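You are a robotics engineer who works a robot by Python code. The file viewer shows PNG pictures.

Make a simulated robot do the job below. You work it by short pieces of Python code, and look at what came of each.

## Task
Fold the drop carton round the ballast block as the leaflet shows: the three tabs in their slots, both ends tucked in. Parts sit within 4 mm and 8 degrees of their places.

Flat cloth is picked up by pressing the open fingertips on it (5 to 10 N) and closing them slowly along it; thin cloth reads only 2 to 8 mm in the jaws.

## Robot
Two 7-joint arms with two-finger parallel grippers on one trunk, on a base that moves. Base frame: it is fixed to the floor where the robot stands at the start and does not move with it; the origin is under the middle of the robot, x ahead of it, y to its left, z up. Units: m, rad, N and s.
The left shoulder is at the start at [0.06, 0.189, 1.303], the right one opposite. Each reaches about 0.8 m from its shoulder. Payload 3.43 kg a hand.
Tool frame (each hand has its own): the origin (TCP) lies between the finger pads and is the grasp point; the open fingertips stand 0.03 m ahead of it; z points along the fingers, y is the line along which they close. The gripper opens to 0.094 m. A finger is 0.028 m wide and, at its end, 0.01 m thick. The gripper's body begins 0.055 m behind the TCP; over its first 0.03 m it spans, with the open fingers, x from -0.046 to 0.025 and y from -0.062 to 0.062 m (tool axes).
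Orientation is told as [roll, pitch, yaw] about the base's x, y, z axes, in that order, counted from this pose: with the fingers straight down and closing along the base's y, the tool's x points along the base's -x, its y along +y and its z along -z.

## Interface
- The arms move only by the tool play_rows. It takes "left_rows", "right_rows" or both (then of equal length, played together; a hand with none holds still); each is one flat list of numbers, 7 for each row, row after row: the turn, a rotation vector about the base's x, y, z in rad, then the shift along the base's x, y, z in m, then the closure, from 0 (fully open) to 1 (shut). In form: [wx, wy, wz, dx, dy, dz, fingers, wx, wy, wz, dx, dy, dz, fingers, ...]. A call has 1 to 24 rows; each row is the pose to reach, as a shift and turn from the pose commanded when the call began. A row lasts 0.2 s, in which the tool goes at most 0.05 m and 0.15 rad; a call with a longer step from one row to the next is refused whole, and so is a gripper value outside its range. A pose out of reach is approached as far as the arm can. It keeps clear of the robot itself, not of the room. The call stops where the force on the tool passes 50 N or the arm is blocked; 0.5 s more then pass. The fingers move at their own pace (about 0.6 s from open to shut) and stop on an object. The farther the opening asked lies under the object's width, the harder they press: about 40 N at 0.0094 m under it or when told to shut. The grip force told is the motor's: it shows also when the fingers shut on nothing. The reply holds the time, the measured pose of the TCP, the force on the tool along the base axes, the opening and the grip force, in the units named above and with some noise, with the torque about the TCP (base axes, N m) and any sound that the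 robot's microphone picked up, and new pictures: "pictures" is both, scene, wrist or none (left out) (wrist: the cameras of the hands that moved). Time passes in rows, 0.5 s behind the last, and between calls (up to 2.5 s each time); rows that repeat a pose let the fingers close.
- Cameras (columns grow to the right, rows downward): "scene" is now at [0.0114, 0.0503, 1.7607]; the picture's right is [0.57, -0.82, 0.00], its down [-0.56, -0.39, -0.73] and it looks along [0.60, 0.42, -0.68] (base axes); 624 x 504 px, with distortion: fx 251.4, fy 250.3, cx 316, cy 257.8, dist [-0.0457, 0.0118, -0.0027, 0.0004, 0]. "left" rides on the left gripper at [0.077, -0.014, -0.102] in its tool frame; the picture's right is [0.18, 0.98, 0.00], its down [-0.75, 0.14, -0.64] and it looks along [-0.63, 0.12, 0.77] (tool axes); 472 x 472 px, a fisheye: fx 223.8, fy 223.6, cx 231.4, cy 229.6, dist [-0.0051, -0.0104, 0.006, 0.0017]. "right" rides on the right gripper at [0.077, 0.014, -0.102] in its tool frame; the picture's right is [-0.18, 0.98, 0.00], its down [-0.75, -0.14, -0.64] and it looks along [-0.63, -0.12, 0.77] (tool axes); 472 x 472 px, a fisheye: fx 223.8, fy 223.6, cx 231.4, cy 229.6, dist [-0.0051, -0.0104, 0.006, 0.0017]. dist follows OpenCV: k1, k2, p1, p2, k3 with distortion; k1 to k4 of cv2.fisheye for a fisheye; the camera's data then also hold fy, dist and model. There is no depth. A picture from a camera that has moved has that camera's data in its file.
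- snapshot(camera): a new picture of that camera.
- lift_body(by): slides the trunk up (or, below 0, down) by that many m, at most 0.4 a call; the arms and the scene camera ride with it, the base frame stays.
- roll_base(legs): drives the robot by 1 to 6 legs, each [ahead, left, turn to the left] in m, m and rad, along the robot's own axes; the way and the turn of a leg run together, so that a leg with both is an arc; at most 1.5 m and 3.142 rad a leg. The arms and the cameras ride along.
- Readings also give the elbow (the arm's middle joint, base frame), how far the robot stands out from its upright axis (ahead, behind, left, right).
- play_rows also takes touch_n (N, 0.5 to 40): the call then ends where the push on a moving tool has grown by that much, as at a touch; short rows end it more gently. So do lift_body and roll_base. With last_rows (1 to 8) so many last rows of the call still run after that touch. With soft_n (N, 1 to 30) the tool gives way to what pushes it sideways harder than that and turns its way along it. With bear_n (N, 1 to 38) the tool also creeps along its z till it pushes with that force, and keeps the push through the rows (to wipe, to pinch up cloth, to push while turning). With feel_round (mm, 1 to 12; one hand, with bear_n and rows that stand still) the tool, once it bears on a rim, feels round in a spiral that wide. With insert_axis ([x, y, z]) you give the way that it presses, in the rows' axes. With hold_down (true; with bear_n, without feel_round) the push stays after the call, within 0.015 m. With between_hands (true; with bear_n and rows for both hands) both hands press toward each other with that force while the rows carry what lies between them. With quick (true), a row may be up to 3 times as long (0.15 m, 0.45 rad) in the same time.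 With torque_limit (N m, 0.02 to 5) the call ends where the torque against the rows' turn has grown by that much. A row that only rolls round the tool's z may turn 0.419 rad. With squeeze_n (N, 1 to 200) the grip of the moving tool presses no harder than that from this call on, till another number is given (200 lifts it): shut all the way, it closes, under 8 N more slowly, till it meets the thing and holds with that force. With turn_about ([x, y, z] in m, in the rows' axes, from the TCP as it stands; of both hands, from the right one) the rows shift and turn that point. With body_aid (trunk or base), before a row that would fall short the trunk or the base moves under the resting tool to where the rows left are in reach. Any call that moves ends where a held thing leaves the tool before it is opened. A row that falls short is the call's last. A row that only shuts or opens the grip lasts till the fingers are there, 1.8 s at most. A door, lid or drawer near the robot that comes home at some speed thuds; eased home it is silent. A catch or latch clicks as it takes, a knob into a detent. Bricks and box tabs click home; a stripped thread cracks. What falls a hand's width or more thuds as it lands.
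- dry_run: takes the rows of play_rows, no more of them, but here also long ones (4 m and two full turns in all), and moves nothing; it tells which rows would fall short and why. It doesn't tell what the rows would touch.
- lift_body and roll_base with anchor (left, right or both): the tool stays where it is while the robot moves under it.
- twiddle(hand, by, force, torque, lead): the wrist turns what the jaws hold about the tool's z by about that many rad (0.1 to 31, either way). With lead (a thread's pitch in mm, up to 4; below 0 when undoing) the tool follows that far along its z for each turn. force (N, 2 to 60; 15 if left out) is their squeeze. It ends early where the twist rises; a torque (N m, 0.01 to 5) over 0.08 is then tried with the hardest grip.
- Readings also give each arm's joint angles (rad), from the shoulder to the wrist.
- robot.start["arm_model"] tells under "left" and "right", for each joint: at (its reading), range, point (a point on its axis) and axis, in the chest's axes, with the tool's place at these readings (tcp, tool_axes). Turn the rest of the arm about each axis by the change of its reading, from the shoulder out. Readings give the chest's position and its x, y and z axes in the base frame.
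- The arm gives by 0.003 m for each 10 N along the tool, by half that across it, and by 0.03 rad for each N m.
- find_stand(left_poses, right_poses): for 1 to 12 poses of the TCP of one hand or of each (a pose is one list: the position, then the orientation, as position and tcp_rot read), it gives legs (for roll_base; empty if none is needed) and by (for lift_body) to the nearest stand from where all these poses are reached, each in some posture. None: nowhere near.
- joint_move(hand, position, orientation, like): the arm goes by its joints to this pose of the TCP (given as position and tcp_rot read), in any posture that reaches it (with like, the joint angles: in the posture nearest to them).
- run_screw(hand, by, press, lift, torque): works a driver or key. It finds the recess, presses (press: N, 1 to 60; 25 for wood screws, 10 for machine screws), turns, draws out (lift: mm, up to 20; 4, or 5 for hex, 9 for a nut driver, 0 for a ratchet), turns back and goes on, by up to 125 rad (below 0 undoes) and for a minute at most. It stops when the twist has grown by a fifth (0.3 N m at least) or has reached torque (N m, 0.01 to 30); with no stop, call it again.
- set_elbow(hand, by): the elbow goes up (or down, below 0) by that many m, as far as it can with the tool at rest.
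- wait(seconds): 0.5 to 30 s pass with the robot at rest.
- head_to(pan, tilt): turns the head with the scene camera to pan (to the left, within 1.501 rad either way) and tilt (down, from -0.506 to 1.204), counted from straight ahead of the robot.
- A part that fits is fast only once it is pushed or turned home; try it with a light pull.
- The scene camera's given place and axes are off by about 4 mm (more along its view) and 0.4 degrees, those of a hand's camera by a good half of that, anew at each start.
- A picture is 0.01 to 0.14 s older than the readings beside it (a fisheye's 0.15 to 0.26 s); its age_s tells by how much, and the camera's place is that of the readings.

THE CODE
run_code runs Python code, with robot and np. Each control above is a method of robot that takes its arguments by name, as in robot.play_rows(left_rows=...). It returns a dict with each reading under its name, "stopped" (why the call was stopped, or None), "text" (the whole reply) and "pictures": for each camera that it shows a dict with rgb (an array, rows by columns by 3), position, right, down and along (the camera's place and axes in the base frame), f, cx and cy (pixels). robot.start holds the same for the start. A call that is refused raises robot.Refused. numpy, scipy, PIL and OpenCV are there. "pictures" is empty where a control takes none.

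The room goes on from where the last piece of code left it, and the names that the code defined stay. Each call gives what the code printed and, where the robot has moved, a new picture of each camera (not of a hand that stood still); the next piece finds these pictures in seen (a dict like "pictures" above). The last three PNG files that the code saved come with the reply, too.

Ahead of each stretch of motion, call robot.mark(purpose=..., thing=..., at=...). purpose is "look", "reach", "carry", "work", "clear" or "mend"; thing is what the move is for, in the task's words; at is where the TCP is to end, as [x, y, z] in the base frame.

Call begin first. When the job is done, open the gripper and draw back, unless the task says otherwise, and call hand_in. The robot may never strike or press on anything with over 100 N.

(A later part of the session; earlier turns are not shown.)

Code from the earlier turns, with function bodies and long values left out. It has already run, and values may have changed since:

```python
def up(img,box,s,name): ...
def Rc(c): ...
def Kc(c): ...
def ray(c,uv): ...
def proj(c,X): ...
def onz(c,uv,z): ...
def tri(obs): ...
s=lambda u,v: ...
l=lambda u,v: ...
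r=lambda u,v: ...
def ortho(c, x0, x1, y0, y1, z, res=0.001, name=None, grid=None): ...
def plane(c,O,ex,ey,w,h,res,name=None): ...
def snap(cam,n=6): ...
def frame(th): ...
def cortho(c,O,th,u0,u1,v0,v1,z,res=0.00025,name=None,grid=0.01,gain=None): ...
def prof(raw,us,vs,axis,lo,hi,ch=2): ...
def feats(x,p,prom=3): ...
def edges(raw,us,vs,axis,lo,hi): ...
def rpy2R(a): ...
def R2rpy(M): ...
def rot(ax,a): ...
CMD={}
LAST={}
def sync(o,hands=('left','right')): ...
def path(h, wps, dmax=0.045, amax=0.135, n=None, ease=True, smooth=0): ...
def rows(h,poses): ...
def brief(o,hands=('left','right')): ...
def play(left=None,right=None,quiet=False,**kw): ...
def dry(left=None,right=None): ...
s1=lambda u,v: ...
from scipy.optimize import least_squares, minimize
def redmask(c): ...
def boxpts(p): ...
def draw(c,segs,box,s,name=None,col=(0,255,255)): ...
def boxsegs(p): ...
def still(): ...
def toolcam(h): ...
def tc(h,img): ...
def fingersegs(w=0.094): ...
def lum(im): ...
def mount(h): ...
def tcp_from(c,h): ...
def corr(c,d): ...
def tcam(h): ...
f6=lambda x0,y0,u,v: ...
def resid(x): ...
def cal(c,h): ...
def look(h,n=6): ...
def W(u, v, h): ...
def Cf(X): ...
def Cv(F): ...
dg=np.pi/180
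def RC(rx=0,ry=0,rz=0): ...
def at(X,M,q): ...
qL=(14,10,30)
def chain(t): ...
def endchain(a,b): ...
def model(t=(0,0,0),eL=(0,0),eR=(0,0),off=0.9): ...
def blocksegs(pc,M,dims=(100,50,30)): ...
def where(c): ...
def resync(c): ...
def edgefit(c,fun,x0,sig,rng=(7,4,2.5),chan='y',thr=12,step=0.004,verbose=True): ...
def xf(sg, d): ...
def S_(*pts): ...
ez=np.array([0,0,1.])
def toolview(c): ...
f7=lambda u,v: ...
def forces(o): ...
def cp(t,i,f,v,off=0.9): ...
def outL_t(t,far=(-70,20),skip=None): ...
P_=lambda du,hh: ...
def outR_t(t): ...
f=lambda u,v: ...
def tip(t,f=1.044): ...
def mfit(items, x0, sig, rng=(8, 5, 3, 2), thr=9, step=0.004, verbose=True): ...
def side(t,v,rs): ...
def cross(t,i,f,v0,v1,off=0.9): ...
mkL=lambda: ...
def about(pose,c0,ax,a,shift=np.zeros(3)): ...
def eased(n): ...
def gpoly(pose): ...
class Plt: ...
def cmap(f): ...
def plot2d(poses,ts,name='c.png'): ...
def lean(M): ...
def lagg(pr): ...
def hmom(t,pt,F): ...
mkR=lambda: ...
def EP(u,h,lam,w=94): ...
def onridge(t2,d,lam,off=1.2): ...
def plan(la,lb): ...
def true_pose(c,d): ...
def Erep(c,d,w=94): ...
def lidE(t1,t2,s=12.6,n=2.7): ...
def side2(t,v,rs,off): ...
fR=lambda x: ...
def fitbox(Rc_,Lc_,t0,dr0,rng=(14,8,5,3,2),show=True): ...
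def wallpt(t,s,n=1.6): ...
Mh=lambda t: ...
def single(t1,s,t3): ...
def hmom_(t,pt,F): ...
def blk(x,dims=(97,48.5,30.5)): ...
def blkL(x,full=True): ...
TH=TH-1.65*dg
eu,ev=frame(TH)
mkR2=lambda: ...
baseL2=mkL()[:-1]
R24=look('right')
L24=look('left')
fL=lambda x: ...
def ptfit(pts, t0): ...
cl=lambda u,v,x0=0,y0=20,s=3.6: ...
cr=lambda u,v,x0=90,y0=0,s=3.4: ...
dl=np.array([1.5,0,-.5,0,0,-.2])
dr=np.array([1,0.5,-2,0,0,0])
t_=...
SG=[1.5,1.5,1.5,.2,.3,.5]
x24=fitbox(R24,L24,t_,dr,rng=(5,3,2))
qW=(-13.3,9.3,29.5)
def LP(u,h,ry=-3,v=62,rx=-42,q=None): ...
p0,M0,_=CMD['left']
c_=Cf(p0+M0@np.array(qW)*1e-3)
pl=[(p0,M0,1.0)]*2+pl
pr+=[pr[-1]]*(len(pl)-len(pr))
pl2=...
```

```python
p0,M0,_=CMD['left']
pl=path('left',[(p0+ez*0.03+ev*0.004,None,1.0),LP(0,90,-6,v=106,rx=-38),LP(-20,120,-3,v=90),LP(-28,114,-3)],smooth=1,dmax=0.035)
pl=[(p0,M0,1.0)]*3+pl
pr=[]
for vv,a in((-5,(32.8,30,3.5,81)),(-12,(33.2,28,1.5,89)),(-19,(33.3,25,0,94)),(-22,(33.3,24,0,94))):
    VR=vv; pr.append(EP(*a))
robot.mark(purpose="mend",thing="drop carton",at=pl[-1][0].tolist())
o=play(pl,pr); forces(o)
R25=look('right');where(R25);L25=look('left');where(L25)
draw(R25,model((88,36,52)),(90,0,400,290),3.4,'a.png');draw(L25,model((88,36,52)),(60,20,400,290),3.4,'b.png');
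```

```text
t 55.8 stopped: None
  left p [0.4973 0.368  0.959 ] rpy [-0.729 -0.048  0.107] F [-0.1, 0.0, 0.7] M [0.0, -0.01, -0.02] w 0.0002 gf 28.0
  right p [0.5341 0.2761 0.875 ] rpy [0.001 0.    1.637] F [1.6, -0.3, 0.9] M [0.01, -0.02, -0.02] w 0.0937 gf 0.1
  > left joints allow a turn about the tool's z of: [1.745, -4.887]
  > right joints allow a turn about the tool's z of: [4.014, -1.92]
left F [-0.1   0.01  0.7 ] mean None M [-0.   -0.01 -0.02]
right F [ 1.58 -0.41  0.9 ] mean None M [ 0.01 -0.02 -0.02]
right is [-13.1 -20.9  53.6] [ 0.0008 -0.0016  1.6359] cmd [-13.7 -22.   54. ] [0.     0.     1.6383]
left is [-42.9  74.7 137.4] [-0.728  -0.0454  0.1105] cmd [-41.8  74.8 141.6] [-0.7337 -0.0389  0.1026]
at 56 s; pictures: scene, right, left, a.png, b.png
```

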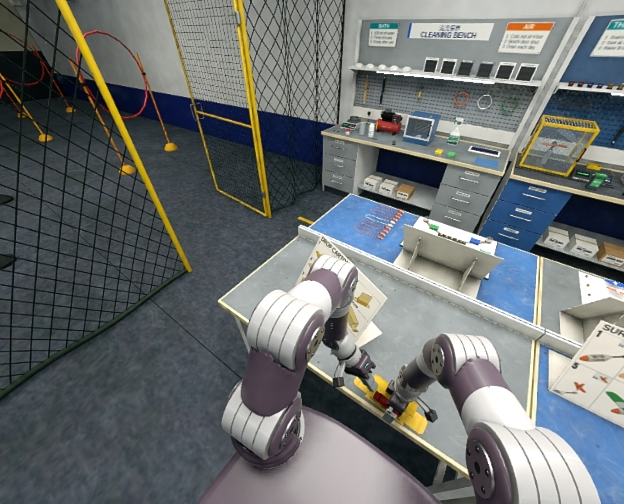

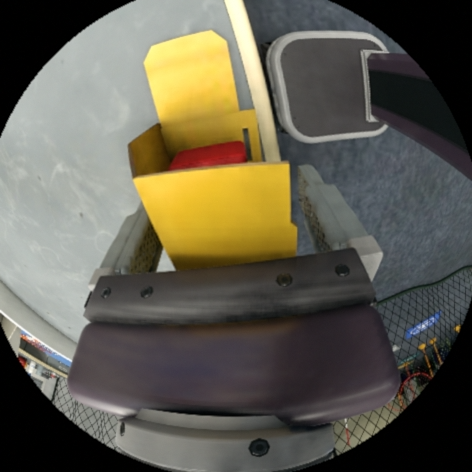

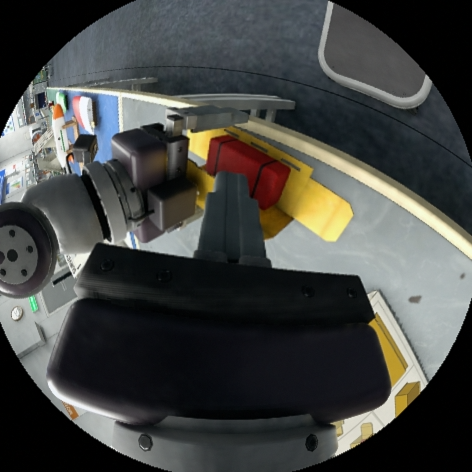

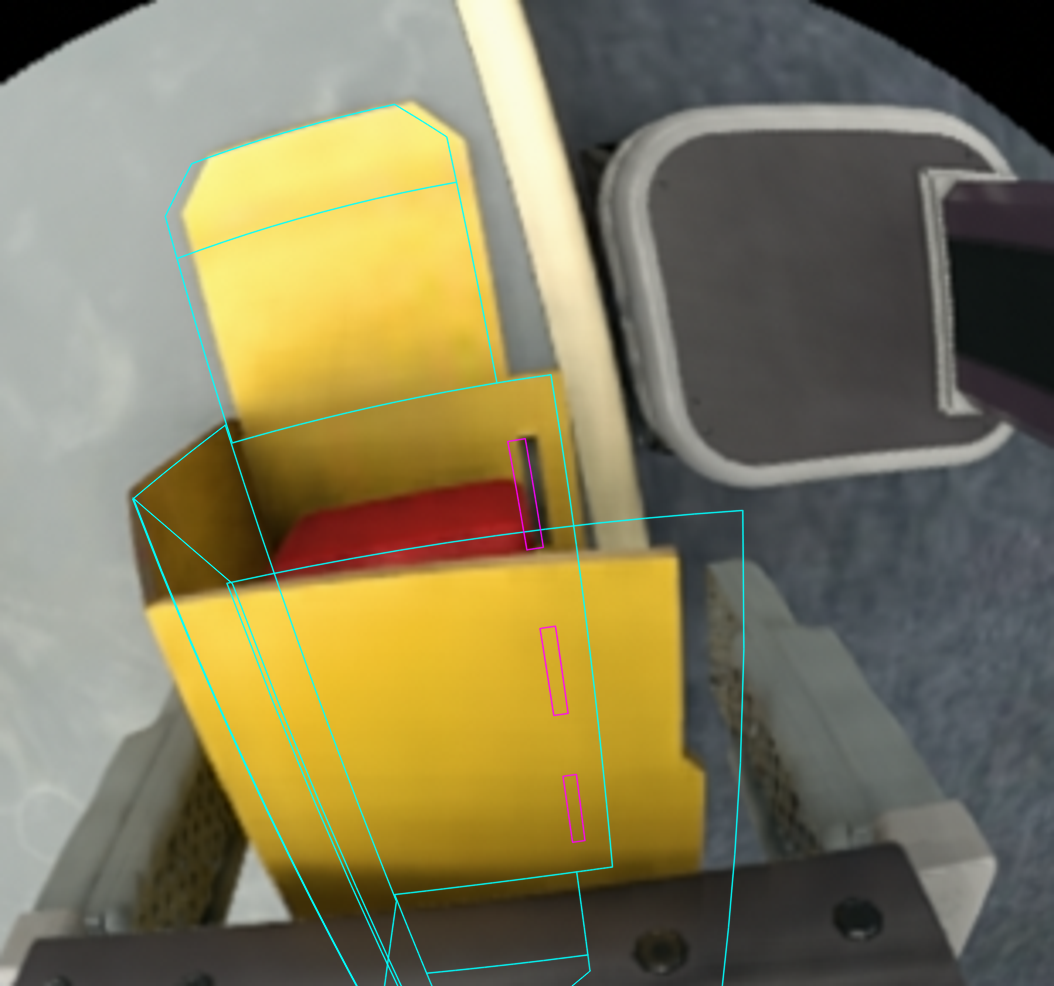

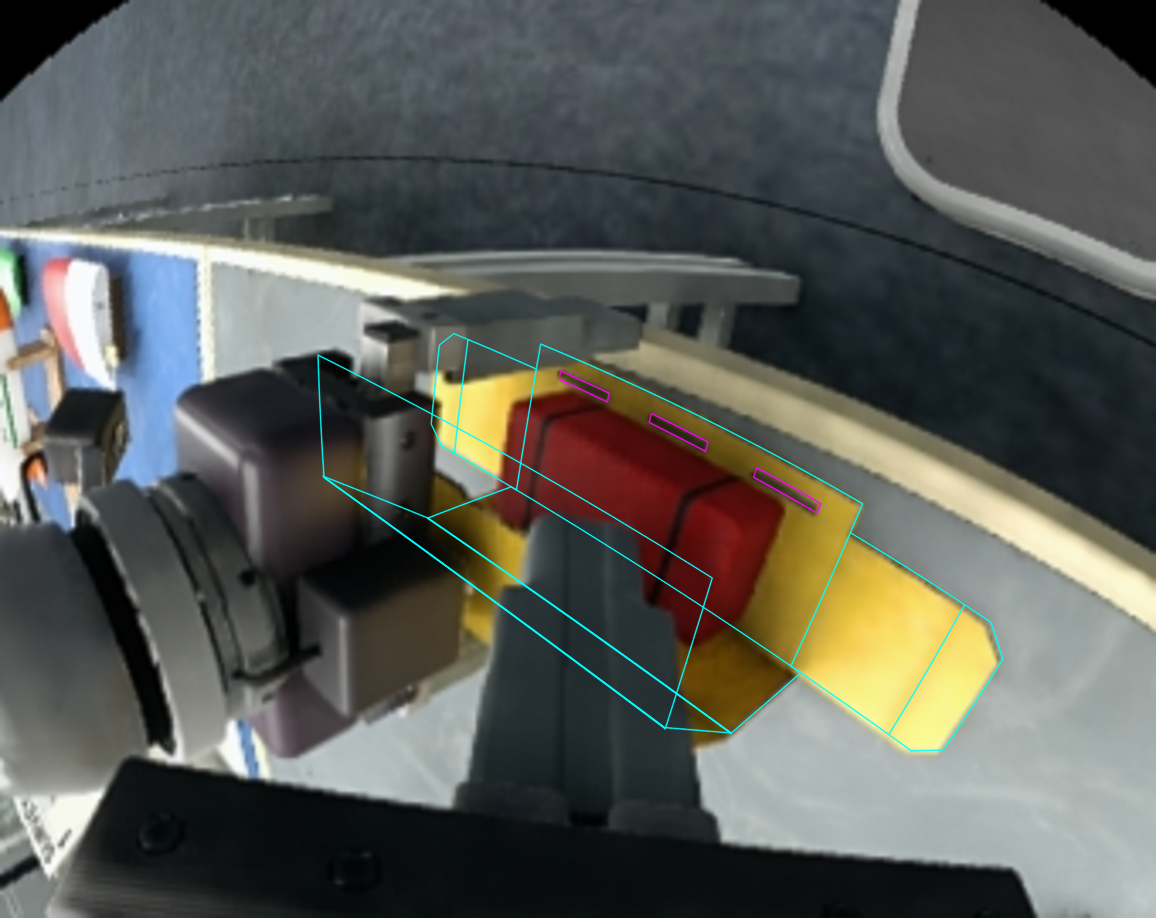

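```python
dr=np.array([-2,0,-1,0,0,-1.])
t_=ptfit([(R25,dr,lambda t:cp(t,0,1,-74.3,-1),cr(130,492)),(R25,dr,lambda t:cp(t,2,1,-74.3,0),cr(678,555)),(R25,dr,lambda t:cp(t,1,1,-74.3,-1),cr(148,605))],[85,25,65])
baseR=mkR()
fR=lambda x:xf(baseR+side2(x[:3],-74.3,[(0,0,1),(1,0,1)],-.9)+side2(x[:3],-74.3,[(2,0,1)],.9)+cross(x[:3],1,1,-74,-45,-.9)+cross(x[:3],2,1,-74,-58,0),x[3:9])
fL=lambda x:xf(mkL()[:4+2]+side2(x[:3],74.3,[(0,0.1,1)],0),x[9:15])
xl_ref=np.array([0,0,-0.5,0,0,-.5]); SGL=[2,2,2,.2,.2,.7]
x25=mfit([(R25,fR),(L25,fL)],np.r_[t_,dr,xl_ref],[6,10,10]+SG+SGL,rng=(6,4,3,2))
Erep(R25,x25[3:9]); print(chain(x25[:3]).round(1))
p,M=true_pose(L25,x25[9:15]); print('left corner',Cf(p+M@np.array(qW)*1e-3))
draw(R25,xf(model(x25[:3]),x25[3:9]),(90,0,400,290),3.4,'a.png');draw(L25,xf(model(x25[:3]),x25[9:15]),(140,90,370,290),5,'b.png');
S25=look('scene'); up(S25['rgb'],(335,340,445,440),9,'c.png')
```

```text
[83.2 34.5 54.4] [-2.4  1.3  1.6 -0.4 -0.4  3.1]
n [(81, 83), (66, 74)] med px 0.11 
 x [86.3 31.2 54.  -1.6 -0.8 -1.6 -0.1  1.1 -0.7  0.9 -0.3 -0.3  0.   0.1 -0.9] 
 sd [0.8 0.4 0.8 0.3 0.1 0.5 0.1 0.8 0.2 0.5 0.2 1.2 0.2 0.3 0.2]
E true [ 35.2 -19.8  25.8] lean -1.0 | cmd [ 33.3 -22.   24. ] lean -0.0 yaw err -0.5
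[[ 30.5  -0.9]
 [ 33.5  45. ]
 [  6.2  97.5]
 [-38.6 104.3]]
left corner [-29.7444  62.5619 110.0918]
at 56 s; pictures: a.png, b.png, c.png
```

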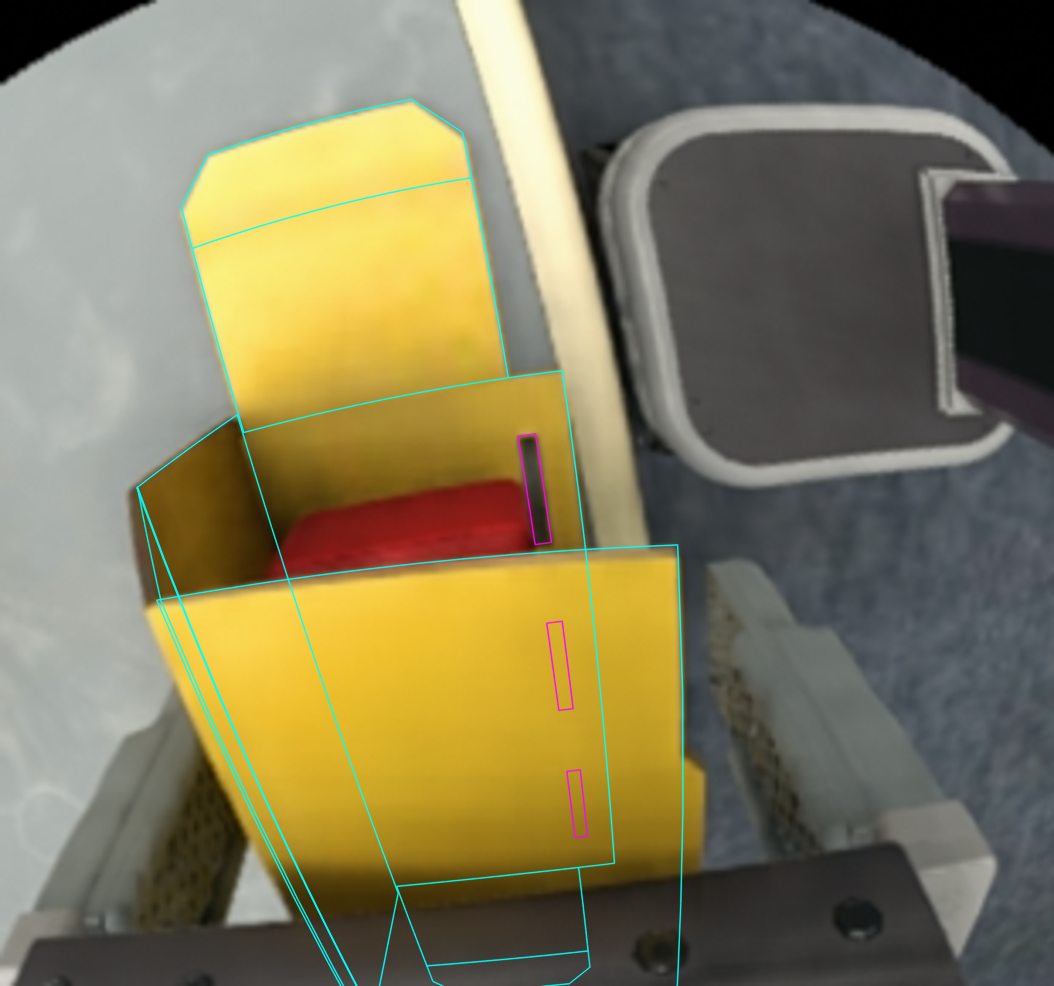

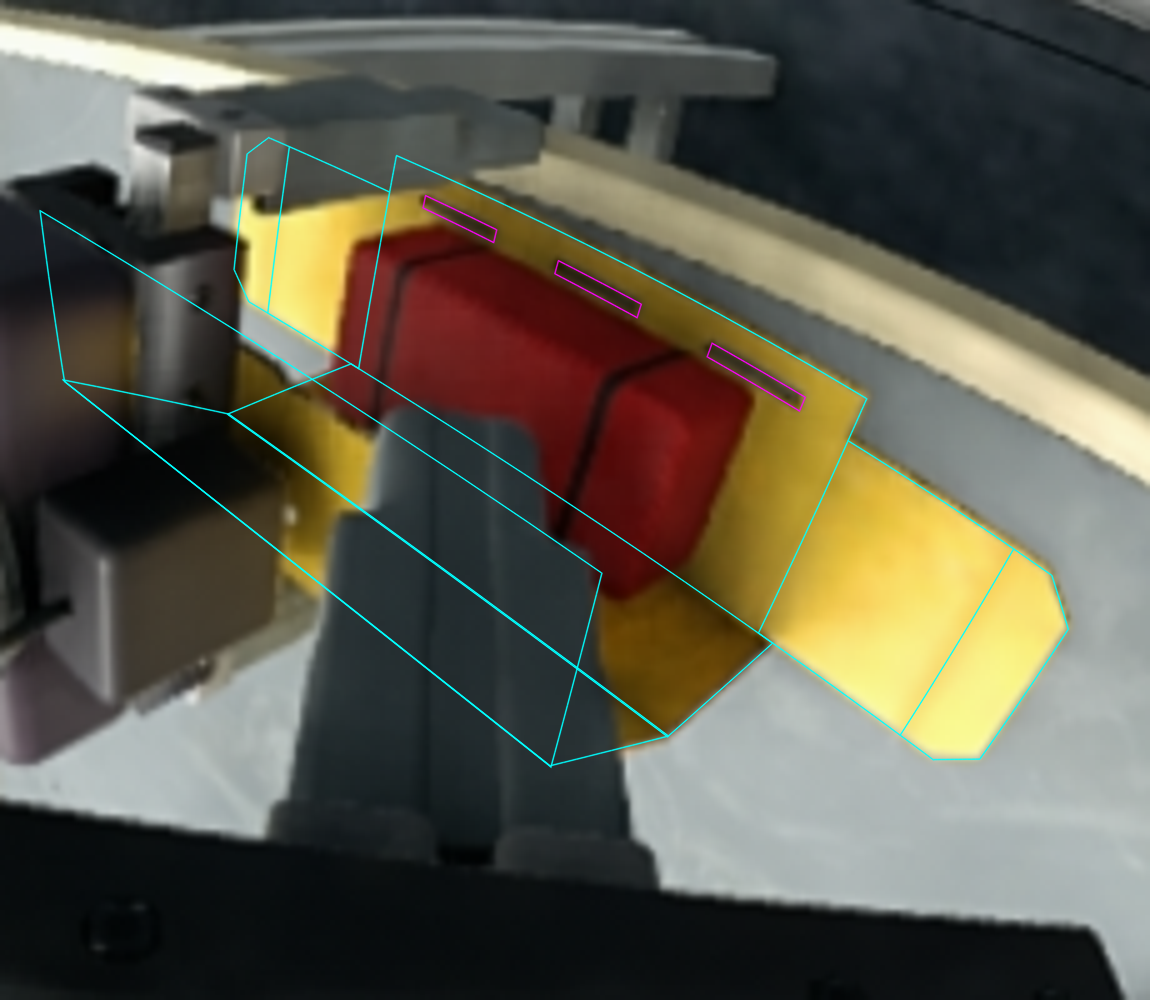

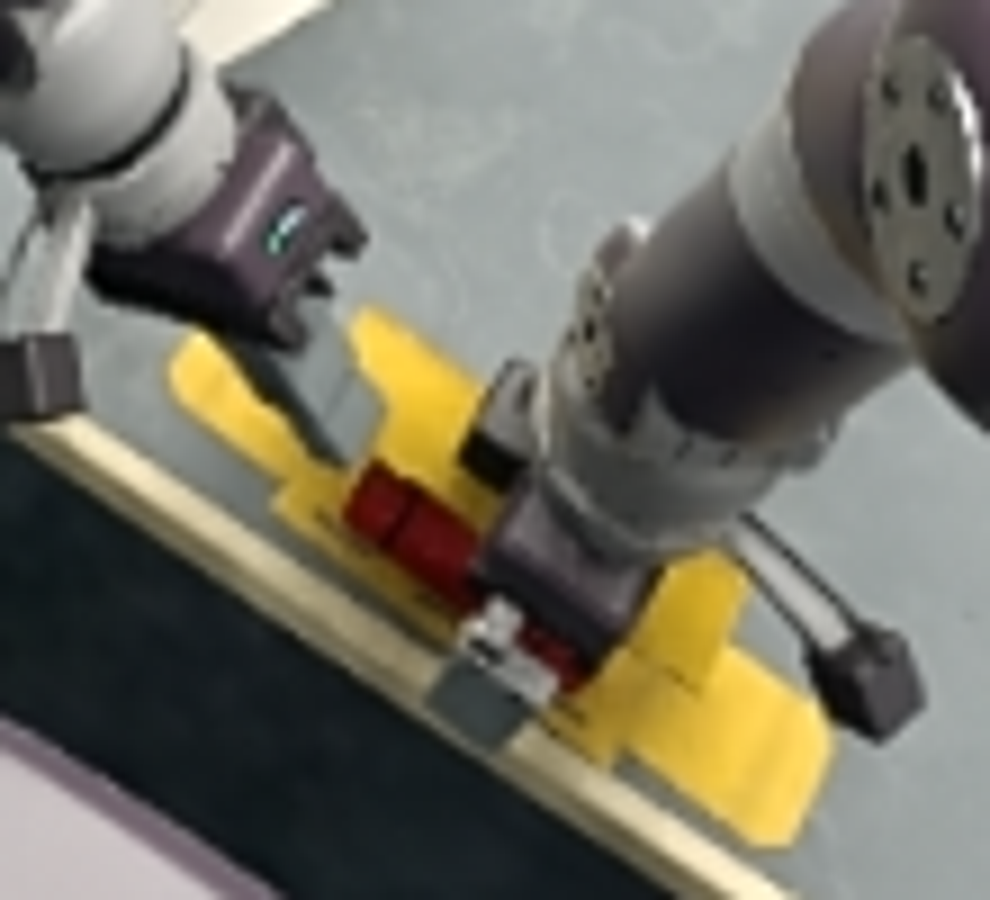

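```python
def LT(u,h,ry,v=62,off=(1.7,-0.6,3.9)): return LP(u+off[0],h+off[2],ry,v+off[1])
sched=[(86,31,54),(86.5,36,61),(87,42,67),(87,49,71),(87,57,74),(87,65,76),(87,71,76),(87,73,76)]
pl=[LT(-23.5,107,-3)]+[LT(*wallpt(t,28),-3-7*i/7) for i,t in enumerate(sched)]
pr=[]
for x_ in eased(len(pl)): pr.append(EP(33.3-0.5*x_,24+9.5*x_,5*x_,94))
for t in sched: print(wallpt(t,28).round(1),chain(t)[3].round(1))
txt=robot.dry_run(left_rows=rows('left',pl),right_rows=rows('right',pr))['text']; print(txt)
robot.mark(purpose="work",thing="drop carton",at=pl[-1][0].tolist())
o=play(pl,pr); forces(o)
R26=look('right');where(R26);L26=look('left');where(L26)
draw(R26,xf(model(sched[-1]),x25[3:9]),(90,0,400,290),3.4,'a.png');draw(L26,xf(model(sched[-1]),x25[9:15]),(80,40,370,290),4,'b.png');
```

```text
[-20.6 103.7] [-37.9 104.8]
[-26.5  94.8] [-43.7  92.2]
[-31.7  84.9] [-47.9  78.6]
[-35.4  74.9] [-50.   65.6]
[-38.   63.9] [-50.7  51.9]
[-39.3  53.1] [-49.7  39.2]
[-39.7  45.5] [-48.6  30.6]
[-39.7  43. ] [-48.1  27.7]
every row is in reach
t 58.1 stopped: None
  left p [0.4847 0.3653 0.8882] rpy [-0.741 -0.136  0.19 ] F [-1.7, 0.0, 1.0] M [0.01, 0.04, 0.01] w 0.0002 gf 27.8
  right p [0.5347 0.2743 0.8888] rpy [ 0.089 -0.001  1.637] F [-0.1, -0.2, -0.2] M [0.0, 0.01, -0.01] w 0.0937 gf 0.0
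  > left joints allow a turn about the tool's z of: [1.222, -5.236]
  > right joints allow a turn about the tool's z of: [4.189, -1.745]
left F [-1.7   0.11  1.  ] mean None M [0.01 0.04 0.01]
right F [-0.11 -0.19 -0.2 ] mean None M [ 0.    0.01 -0.01]
right is [-12.  -19.7  65.8] [ 0.0894 -0.0018  1.6344] cmd [-11.4 -22.   67.5] [0.0873 0.     1.6383]
left is [-55.7  72.3  68.7] [-0.7422 -0.1363  0.1914] cmd [-55.2  72.9  73. ] [-0.7407 -0.1294  0.185 ]
at 58 s; pictures: scene, right, left, a.png, b.png
```

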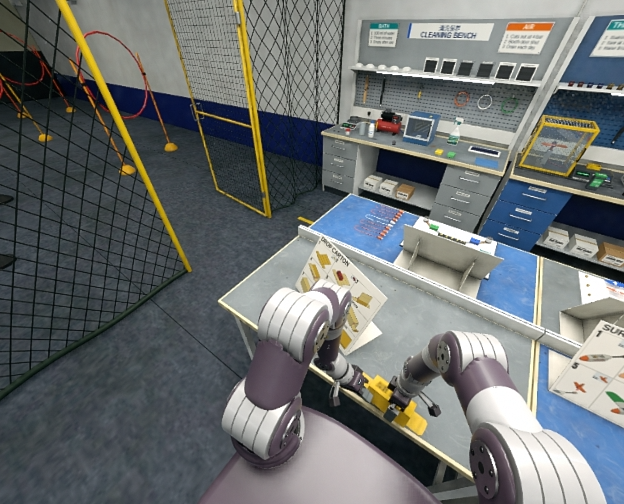

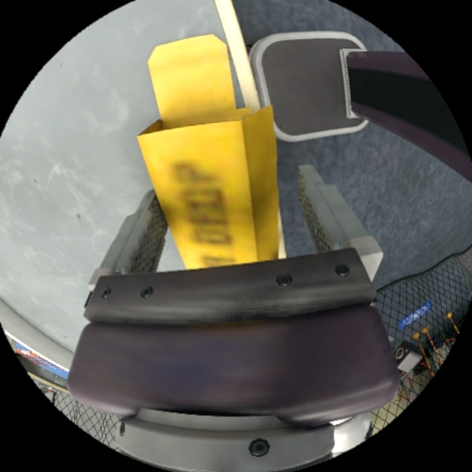

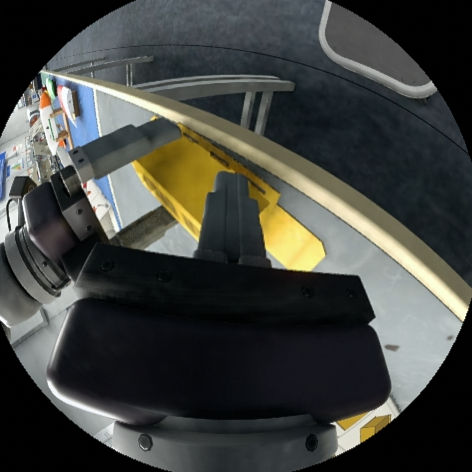

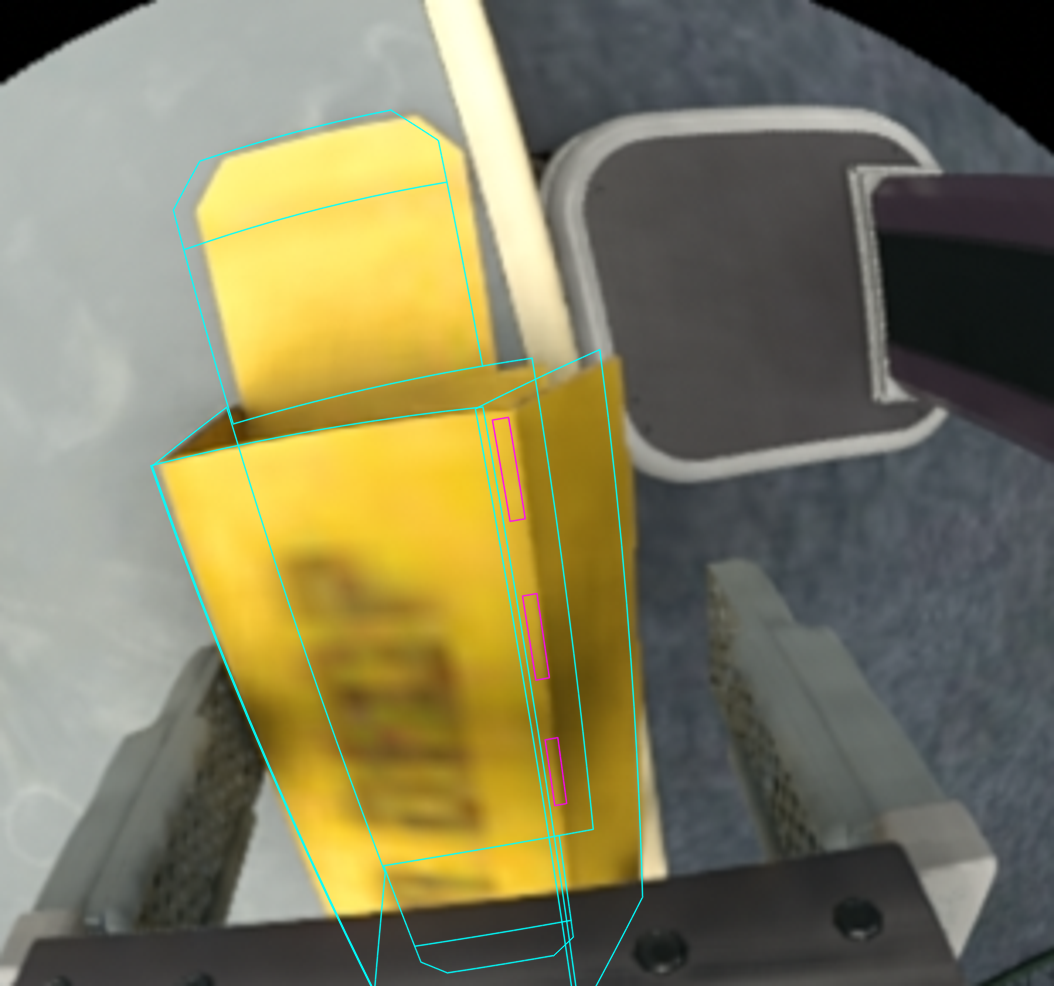

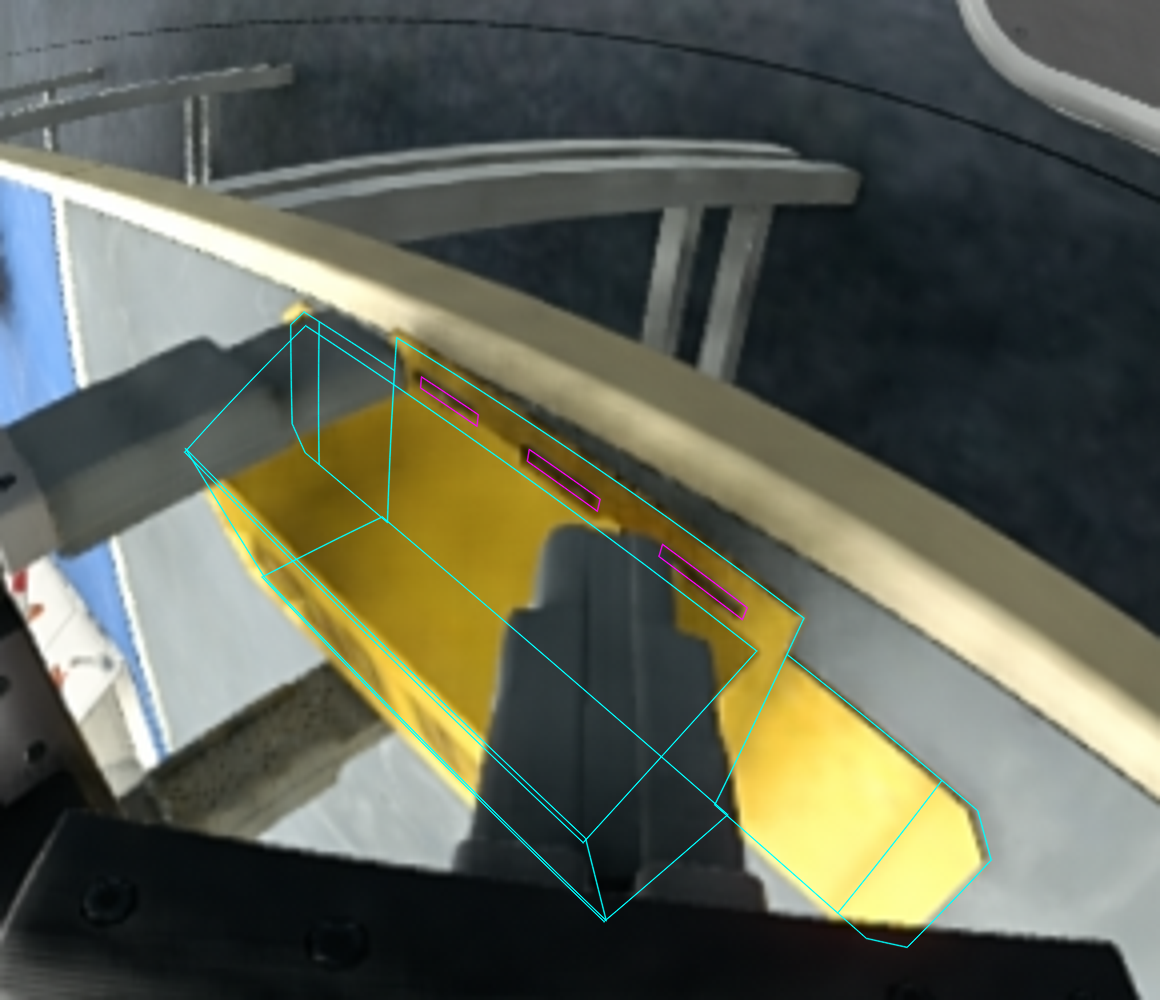

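```python
def mkbR(): return S_((29,-78,0),(29,-120,0))+S_((-27,-76,0),(-27,-120,0))+S_((-18,-130.5,0),(20,-130.5,0))
def mkbL(): return S_((-37.8,-50,-1),(-37.8,70,-1))+S_((-37.8,70.2,-1),(-27,70.2,-1))+S_((-27,71,-1),(-27,122,-1))+S_((-19,130.5,0),(21,130.5,0),(29,122,0),(29,80,0))
bR,bL=mkbR(),mkbL()
fR=lambda x:xf(bR+side2(x[:3],-74.3,[(0,0,1),(1,0,1),(2,0,1)],0)+cross(x[:3],1,0,-74,-40,-.9)+cross(x[:3],1,1,-74,10,-1.2)+cross(x[:3],2,1,-74,-58,0),x[3:9])
fL=lambda x:xf(bL+cross(x[:3],1,1,-40,40,-1.2)+cross(x[:3],1,0,-60,40,-1.2),x[9:15])
SG=[3,2,1.5,.2,.3,1.5];SGL=[3,2,1.5,.2,.2,1.5]
x26=mfit([(R26,fR),(L26,fL)],np.r_[87,76,75,-3,-1,-2,0,0,-1.5,-1,0,0,0,0,-2],[6,10,10]+SG+SGL,rng=(8,5,3,2))
Erep(R26,x26[3:9]); print(chain(x26[:3]).round(1))
p,M=true_pose(L26,x26[9:15]); print('left corner',Cf(p+M@np.array(qW)*1e-3))
draw(R26,xf(model(x26[:3]),x26[3:9]),(90,0,400,290),3.4,'a.png');draw(L26,xf(model(x26[:3]),x26[9:15]),(100,90,350,290),4.6,'b.png');
```

```text
n [(93, 97), (93, 111)] med px 0.17 
 x [85.1 78.5 71.9 -2.7  0.1 -1.8  0.  -0.7 -2.3  0.2 -1.   0.5  0.   0.  -2.2] 
 sd [0.7 0.8 0.9 0.2 0.1 0.6 0.2 0.6 0.1 0.6 0.2 0.5 0.2 0.2 0.2]
E true [ 36.1 -18.5  33. ] lean 5.9 | cmd [ 32.8 -22.   33.5] lean 5.0 yaw err -2.1
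[[ 30.5  -0.9]
 [ 34.4  44.9]
 [-22.4  61.6]
 [-48.   24.2]]
left corner [-39.7829  60.9802  42.1205]
at 58 s; pictures: a.png, b.png
```

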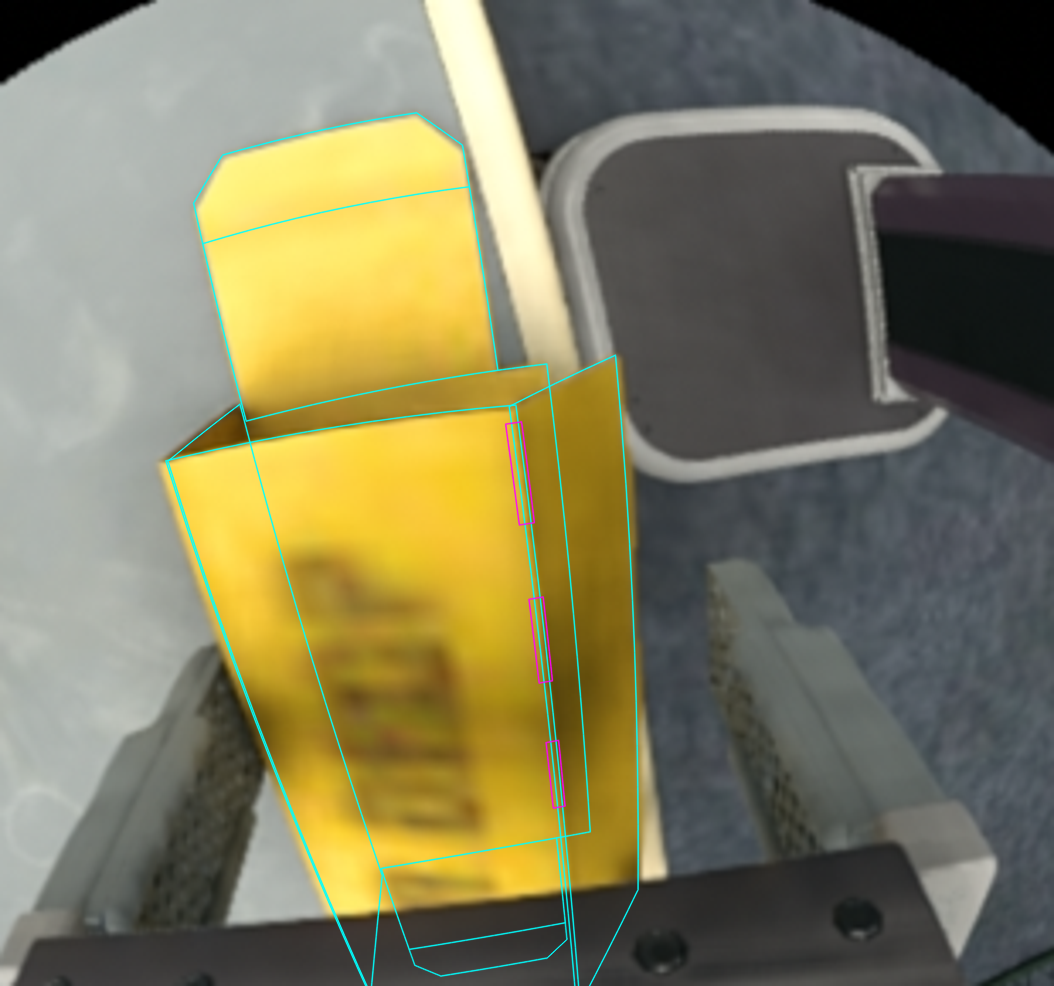

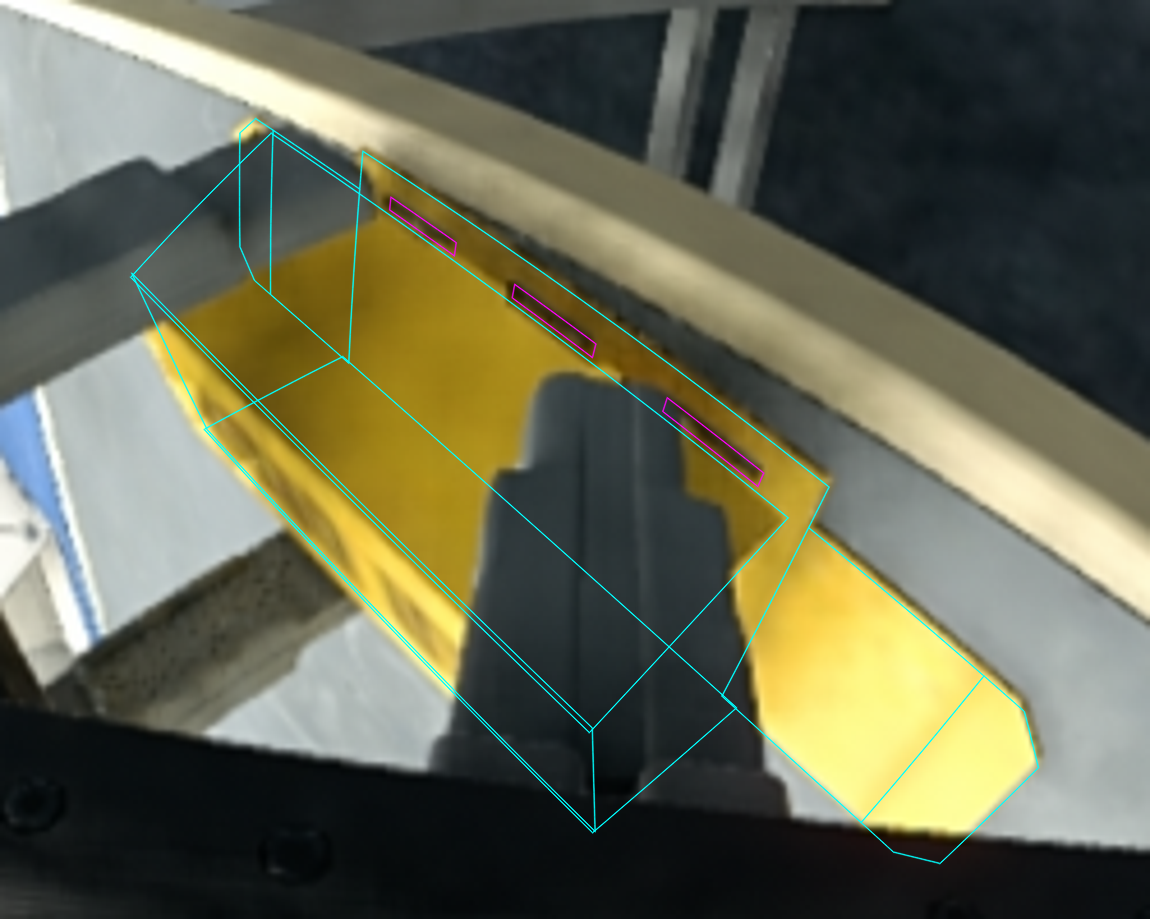

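```python
O=(W(-2.5,0,0))[:2].copy(); TH=TH-2.2*dg; eu,ev=frame(TH); bR,bL=mkbR(),mkbL()
p0,M0,g=CMD['right']; e=Cf(p0+M0@np.array([0,-.047,.03])); print(e); VR=e[1]
# true E was (36.1,33.0): command = true + (e-true)
offR=np.array([e[0]-36.1,e[2]-33.0]); print(offR)
def ET(u,h,lam,w): return EP(u+offR[0],h+offR[1],lam,w)
pr=[ET(36.0,33.3,4.5,89),ET(35.8,33.5,3.8,82),ET(35.6,33.2,3.2,76.5),ET(35.2,31,2.8,73)]
for q in pr: w=94*(1-q[2]); print(Cf(q[0]+q[1]@np.array([0,w/2000,.03])).round(1))
robot.mark(purpose="work",thing="drop carton",at=pr[-1][0].tolist())
o=play(right=pr); forces(o)
R27=look('right');where(R27);L27=look('left');where(L27)
def fit2(Rc_,Lc_,x0,rng=(8,5,3,2),lbox=(100,90,350,290),ls=4.6):
    x=mfit([(Rc_,fR),(Lc_,fL)],x0,[6,10,10]+SG+SGL,rng=rng)
    w=LAST['o']['right_width']*1e3; Erep(Rc_,x[3:9],w); q=chain(x[:3]); print(q.round(1).tolist())
    p,M=true_pose(Rc_,x[3:9]); nn=Cf(p+M@np.array([0,w/2000,.03]))[[0,2]]; b=x[:3].sum()*dg
    print('N',nn.round(1),'s,n',np.round([(nn-q[2])@[np.cos(b),np.sin(b)],(nn-q[2])@[np.sin(b),-np.cos(b)]],1))
    draw(Rc_,xf(model(x[:3]),x[3:9]),(90,0,400,290),3.0,'a.png');draw(Lc_,xf(model(x[:3]),x[9:15]),lbox,ls,'b.png'); return x
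x27=fit2(R27,L27,np.r_[85,80,76,0,0,-1.5,0,0,0,2.5,-1,0,0,0,0])
```

```text
[ 36.1185 -20.6287  33.5   ]
[0.0185 0.5   ]
[-52.7 -20.6  40.8]
[-46.  -20.6  39.4]
[-40.8 -20.6  38. ]
[-37.7 -20.6  35.1]
t 59.1 stopped: None
  right p [0.5429 0.2767 0.8839] rpy [0.051 0.001 1.599] F [-1.2, -0.6, 0.5] M [-0.04, 0.07, -0.01] w 0.0733 gf 0.5
  > right joints allow a turn about the tool's z of: [4.189, -1.92]
left F [-0.62 -0.58 -1.6 ] mean None M [-0.   -0.01 -0.03]
right F [-1.22 -0.56  0.5 ] mean None M [-0.04  0.07 -0.01]
right is [ -0.  -19.3  61.8] [0.0523 0.0022 1.5966] cmd [  0.2 -20.6  63.2] [0.0489 0.     1.5999]
left is [-55.4  71.2  66.9] [-0.7397 -0.1353  0.1896] cmd [-55.5  70.8  73. ] [-0.7407 -0.1294  0.185 ]
n [(96, 98), (92, 111)] med px 0.22 
 x [84.5 78.6 79.4 -0.6 -1.4 -2.   0.  -0.7 -1.9 -0.2 -0.2 -1.4 -0.   0.1 -2.4] 
 sd [0.8 0.8 0.9 0.3 0.1 0.6 0.2 0.7 0.1 0.8 0.2 0.7 0.2 0.3 0.2]
E true [ 36.6 -16.9  31.5] lean 3.7 | cmd [ 35.4 -20.6  31.5] lean 2.8 yaw err -1.7
[[30.5, -0.9], [34.9, 44.9], [-21.8, 62.0], [-42.7, 21.8]]
N [-36.5  36.2] s,n [29.7  1.2]
at 59 s; pictures: scene, right, a.png, b.png
```

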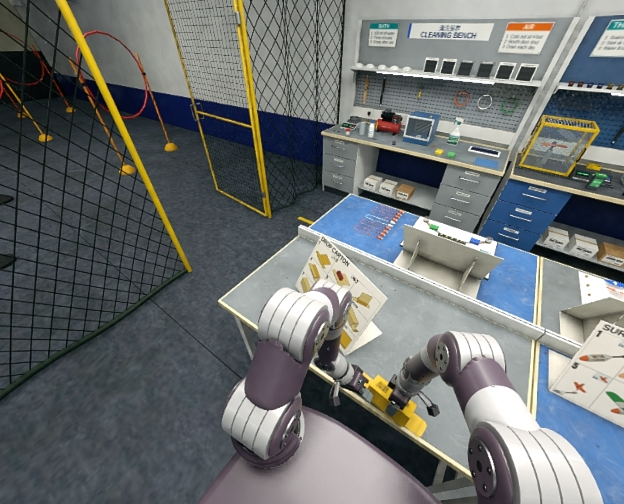

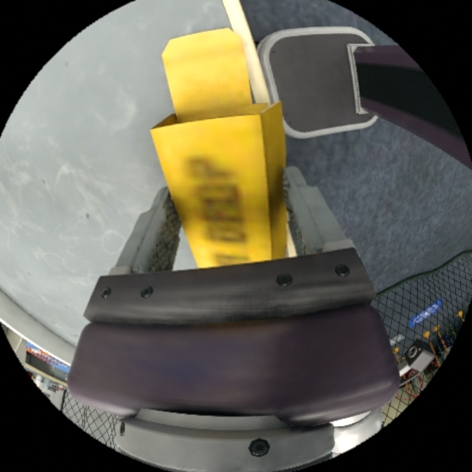

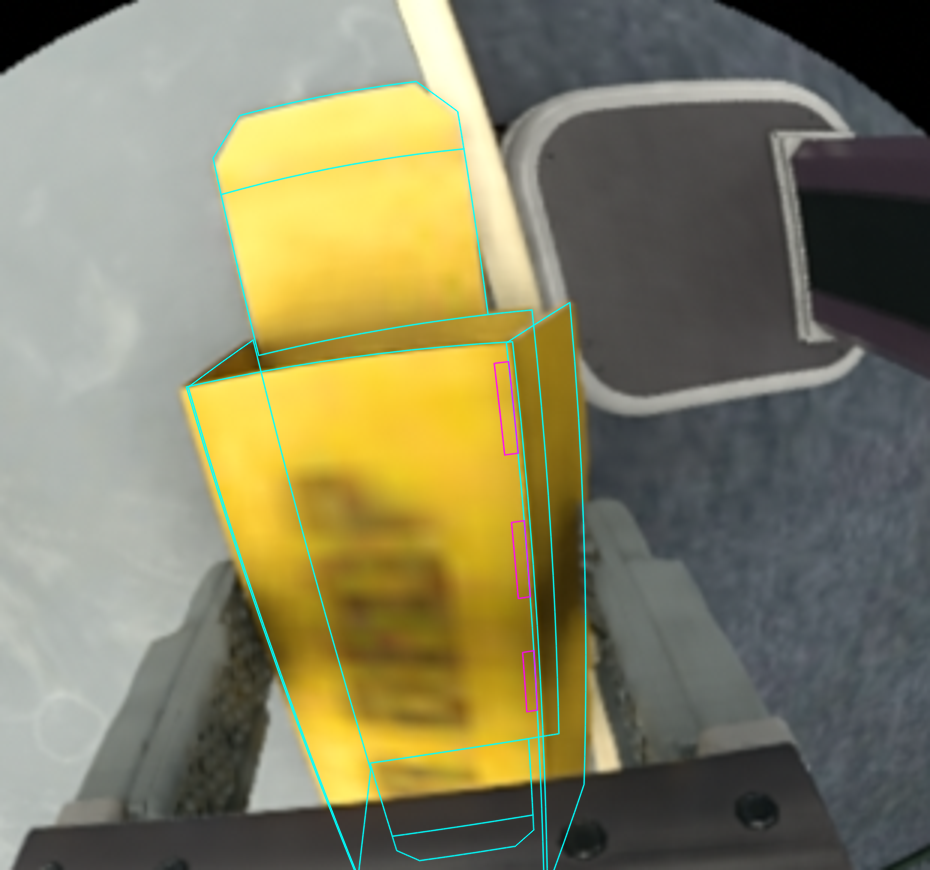

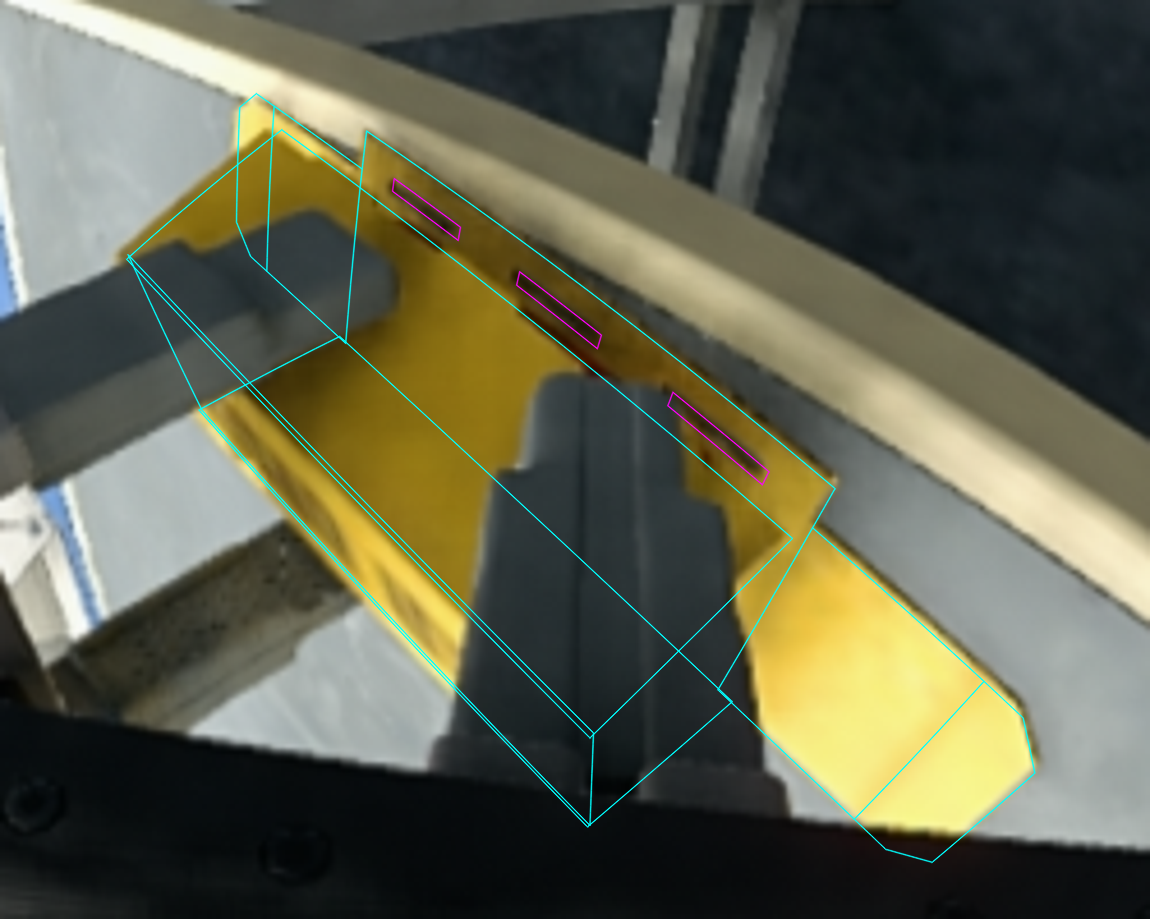

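```python
O=(W(-0.5,-0.8,0))[:2].copy(); TH=TH-2.1*dg; eu,ev=frame(TH); bR,bL=mkbR(),mkbL()
CMD['left'][0]=CMD['left'][0]+np.array([0,0,-0.0047])
RLh=RC(-32,-15)
p0,M0,_=CMD['left']
pl=path('left',[(p0+ev*0.038-eu*0.002-ez*0.004,None,1.0),(at(W(-8,101,14),RLh,qL),RLh,1.0),(at(W(-4,100,1.5),RLh,qL),RLh,1.0)],dmax=0.025,smooth=1)
for q in pl: print(Cf(q[0]+q[1]@np.array([-.014,-.01,.03])).round(0))
robot.mark(purpose="work",thing="drop carton",at=pl[-1][0].tolist())
o=play(left=pl,quiet=True); forces(o)
p0,M0,g=CMD['left']
o=play(left=[(p0+[0,0,-0.0015],M0,1.0)]*2,bear_n=10,hold_down=True,insert_axis=[0,0,-1]); forces(o)
R28=look('right');where(R28);L28=look('left');where(L28)
bL=mkL()[:-1]
fL=lambda x:xf(bL+side2(x[:3],74.3,[(0,0.1,1),(1,0,1)],-.9)+side2(x[:3],74.3,[(2,0,1)],-.9)+cross(x[:3],1,0,10,74,-1.2)+cross(x[:3],2,1,58,74,0)+cross(x[:3],2,1,14,33,0),x[9:15])
x28=fit2(R28,L28,np.r_[84.5,78.6,79.4,0,0,-2,0,0,0,1,0,-1,0,0,0],lbox=(50,50,330,280),ls=4.2)
```

```text
[-37.  55.  54.]
[-36.  70.  52.]
[-28.  81.  48.]
[-12.  85.  42.]
[ 6. 87. 34.]
[18. 87. 26.]
[23. 87. 18.]
left F [-0.01  0.9   0.9 ] mean None M [0.01 0.01 0.  ]
right F [-0.5 -0.1  0.6] mean None M [-0.03  0.06 -0.02]
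t 61.9 stopped: None
  left p [0.5428 0.403  0.8509] rpy [-0.575 -0.224  0.142] F [-0.6, -0.9, 11.1] M [-0.11, 0.07, -0.01] w 0.0002 gf 28.6
  > left joints allow a turn about the tool's z of: [1.571, -5.236]
left F [-0.59 -0.9  11.1 ] mean None M [-0.11  0.07 -0.01]
right F [-1.31  0.99  1.9 ] mean None M [ 0.01  0.06 -0.03]
right is [  1.5 -18.6  61.4] [0.0521 0.0018 1.5966] cmd [  1.5 -19.8  63.2] [0.0489 0.     1.5999]
left is [  1.2 108.1  30.2] [-0.5756 -0.2236  0.1417] cmd [ -0.1 106.7  28.8] [-0.575 -0.224  0.142]
n [(96, 98), (126, 135)] med px 0.21 
 x [83.5 80.2 79.5 -0.8 -0.5 -0.4  0.2 -0.2  0.3 -0.9  0.3 -1.3 -0.1  0.6 -0.2] 
 sd [0.4 0.6 0.6 0.2 0.1 0.5 0.2 0.4 0.1 0.3 0.1 0.3 0.1 0.4 0.1]
E true [ 37.3 -17.   29.9] lean 3.2 | cmd [ 36.6 -18.5  31.5] lean 2.8 yaw err -1.6
[[30.5, -0.9], [35.7, 44.8], [-21.2, 61.4], [-41.5, 20.9]]
N [-35.8  34. ] s,n [31.1  0.8]
at 62 s; pictures: scene, left, a.png, b.png
```

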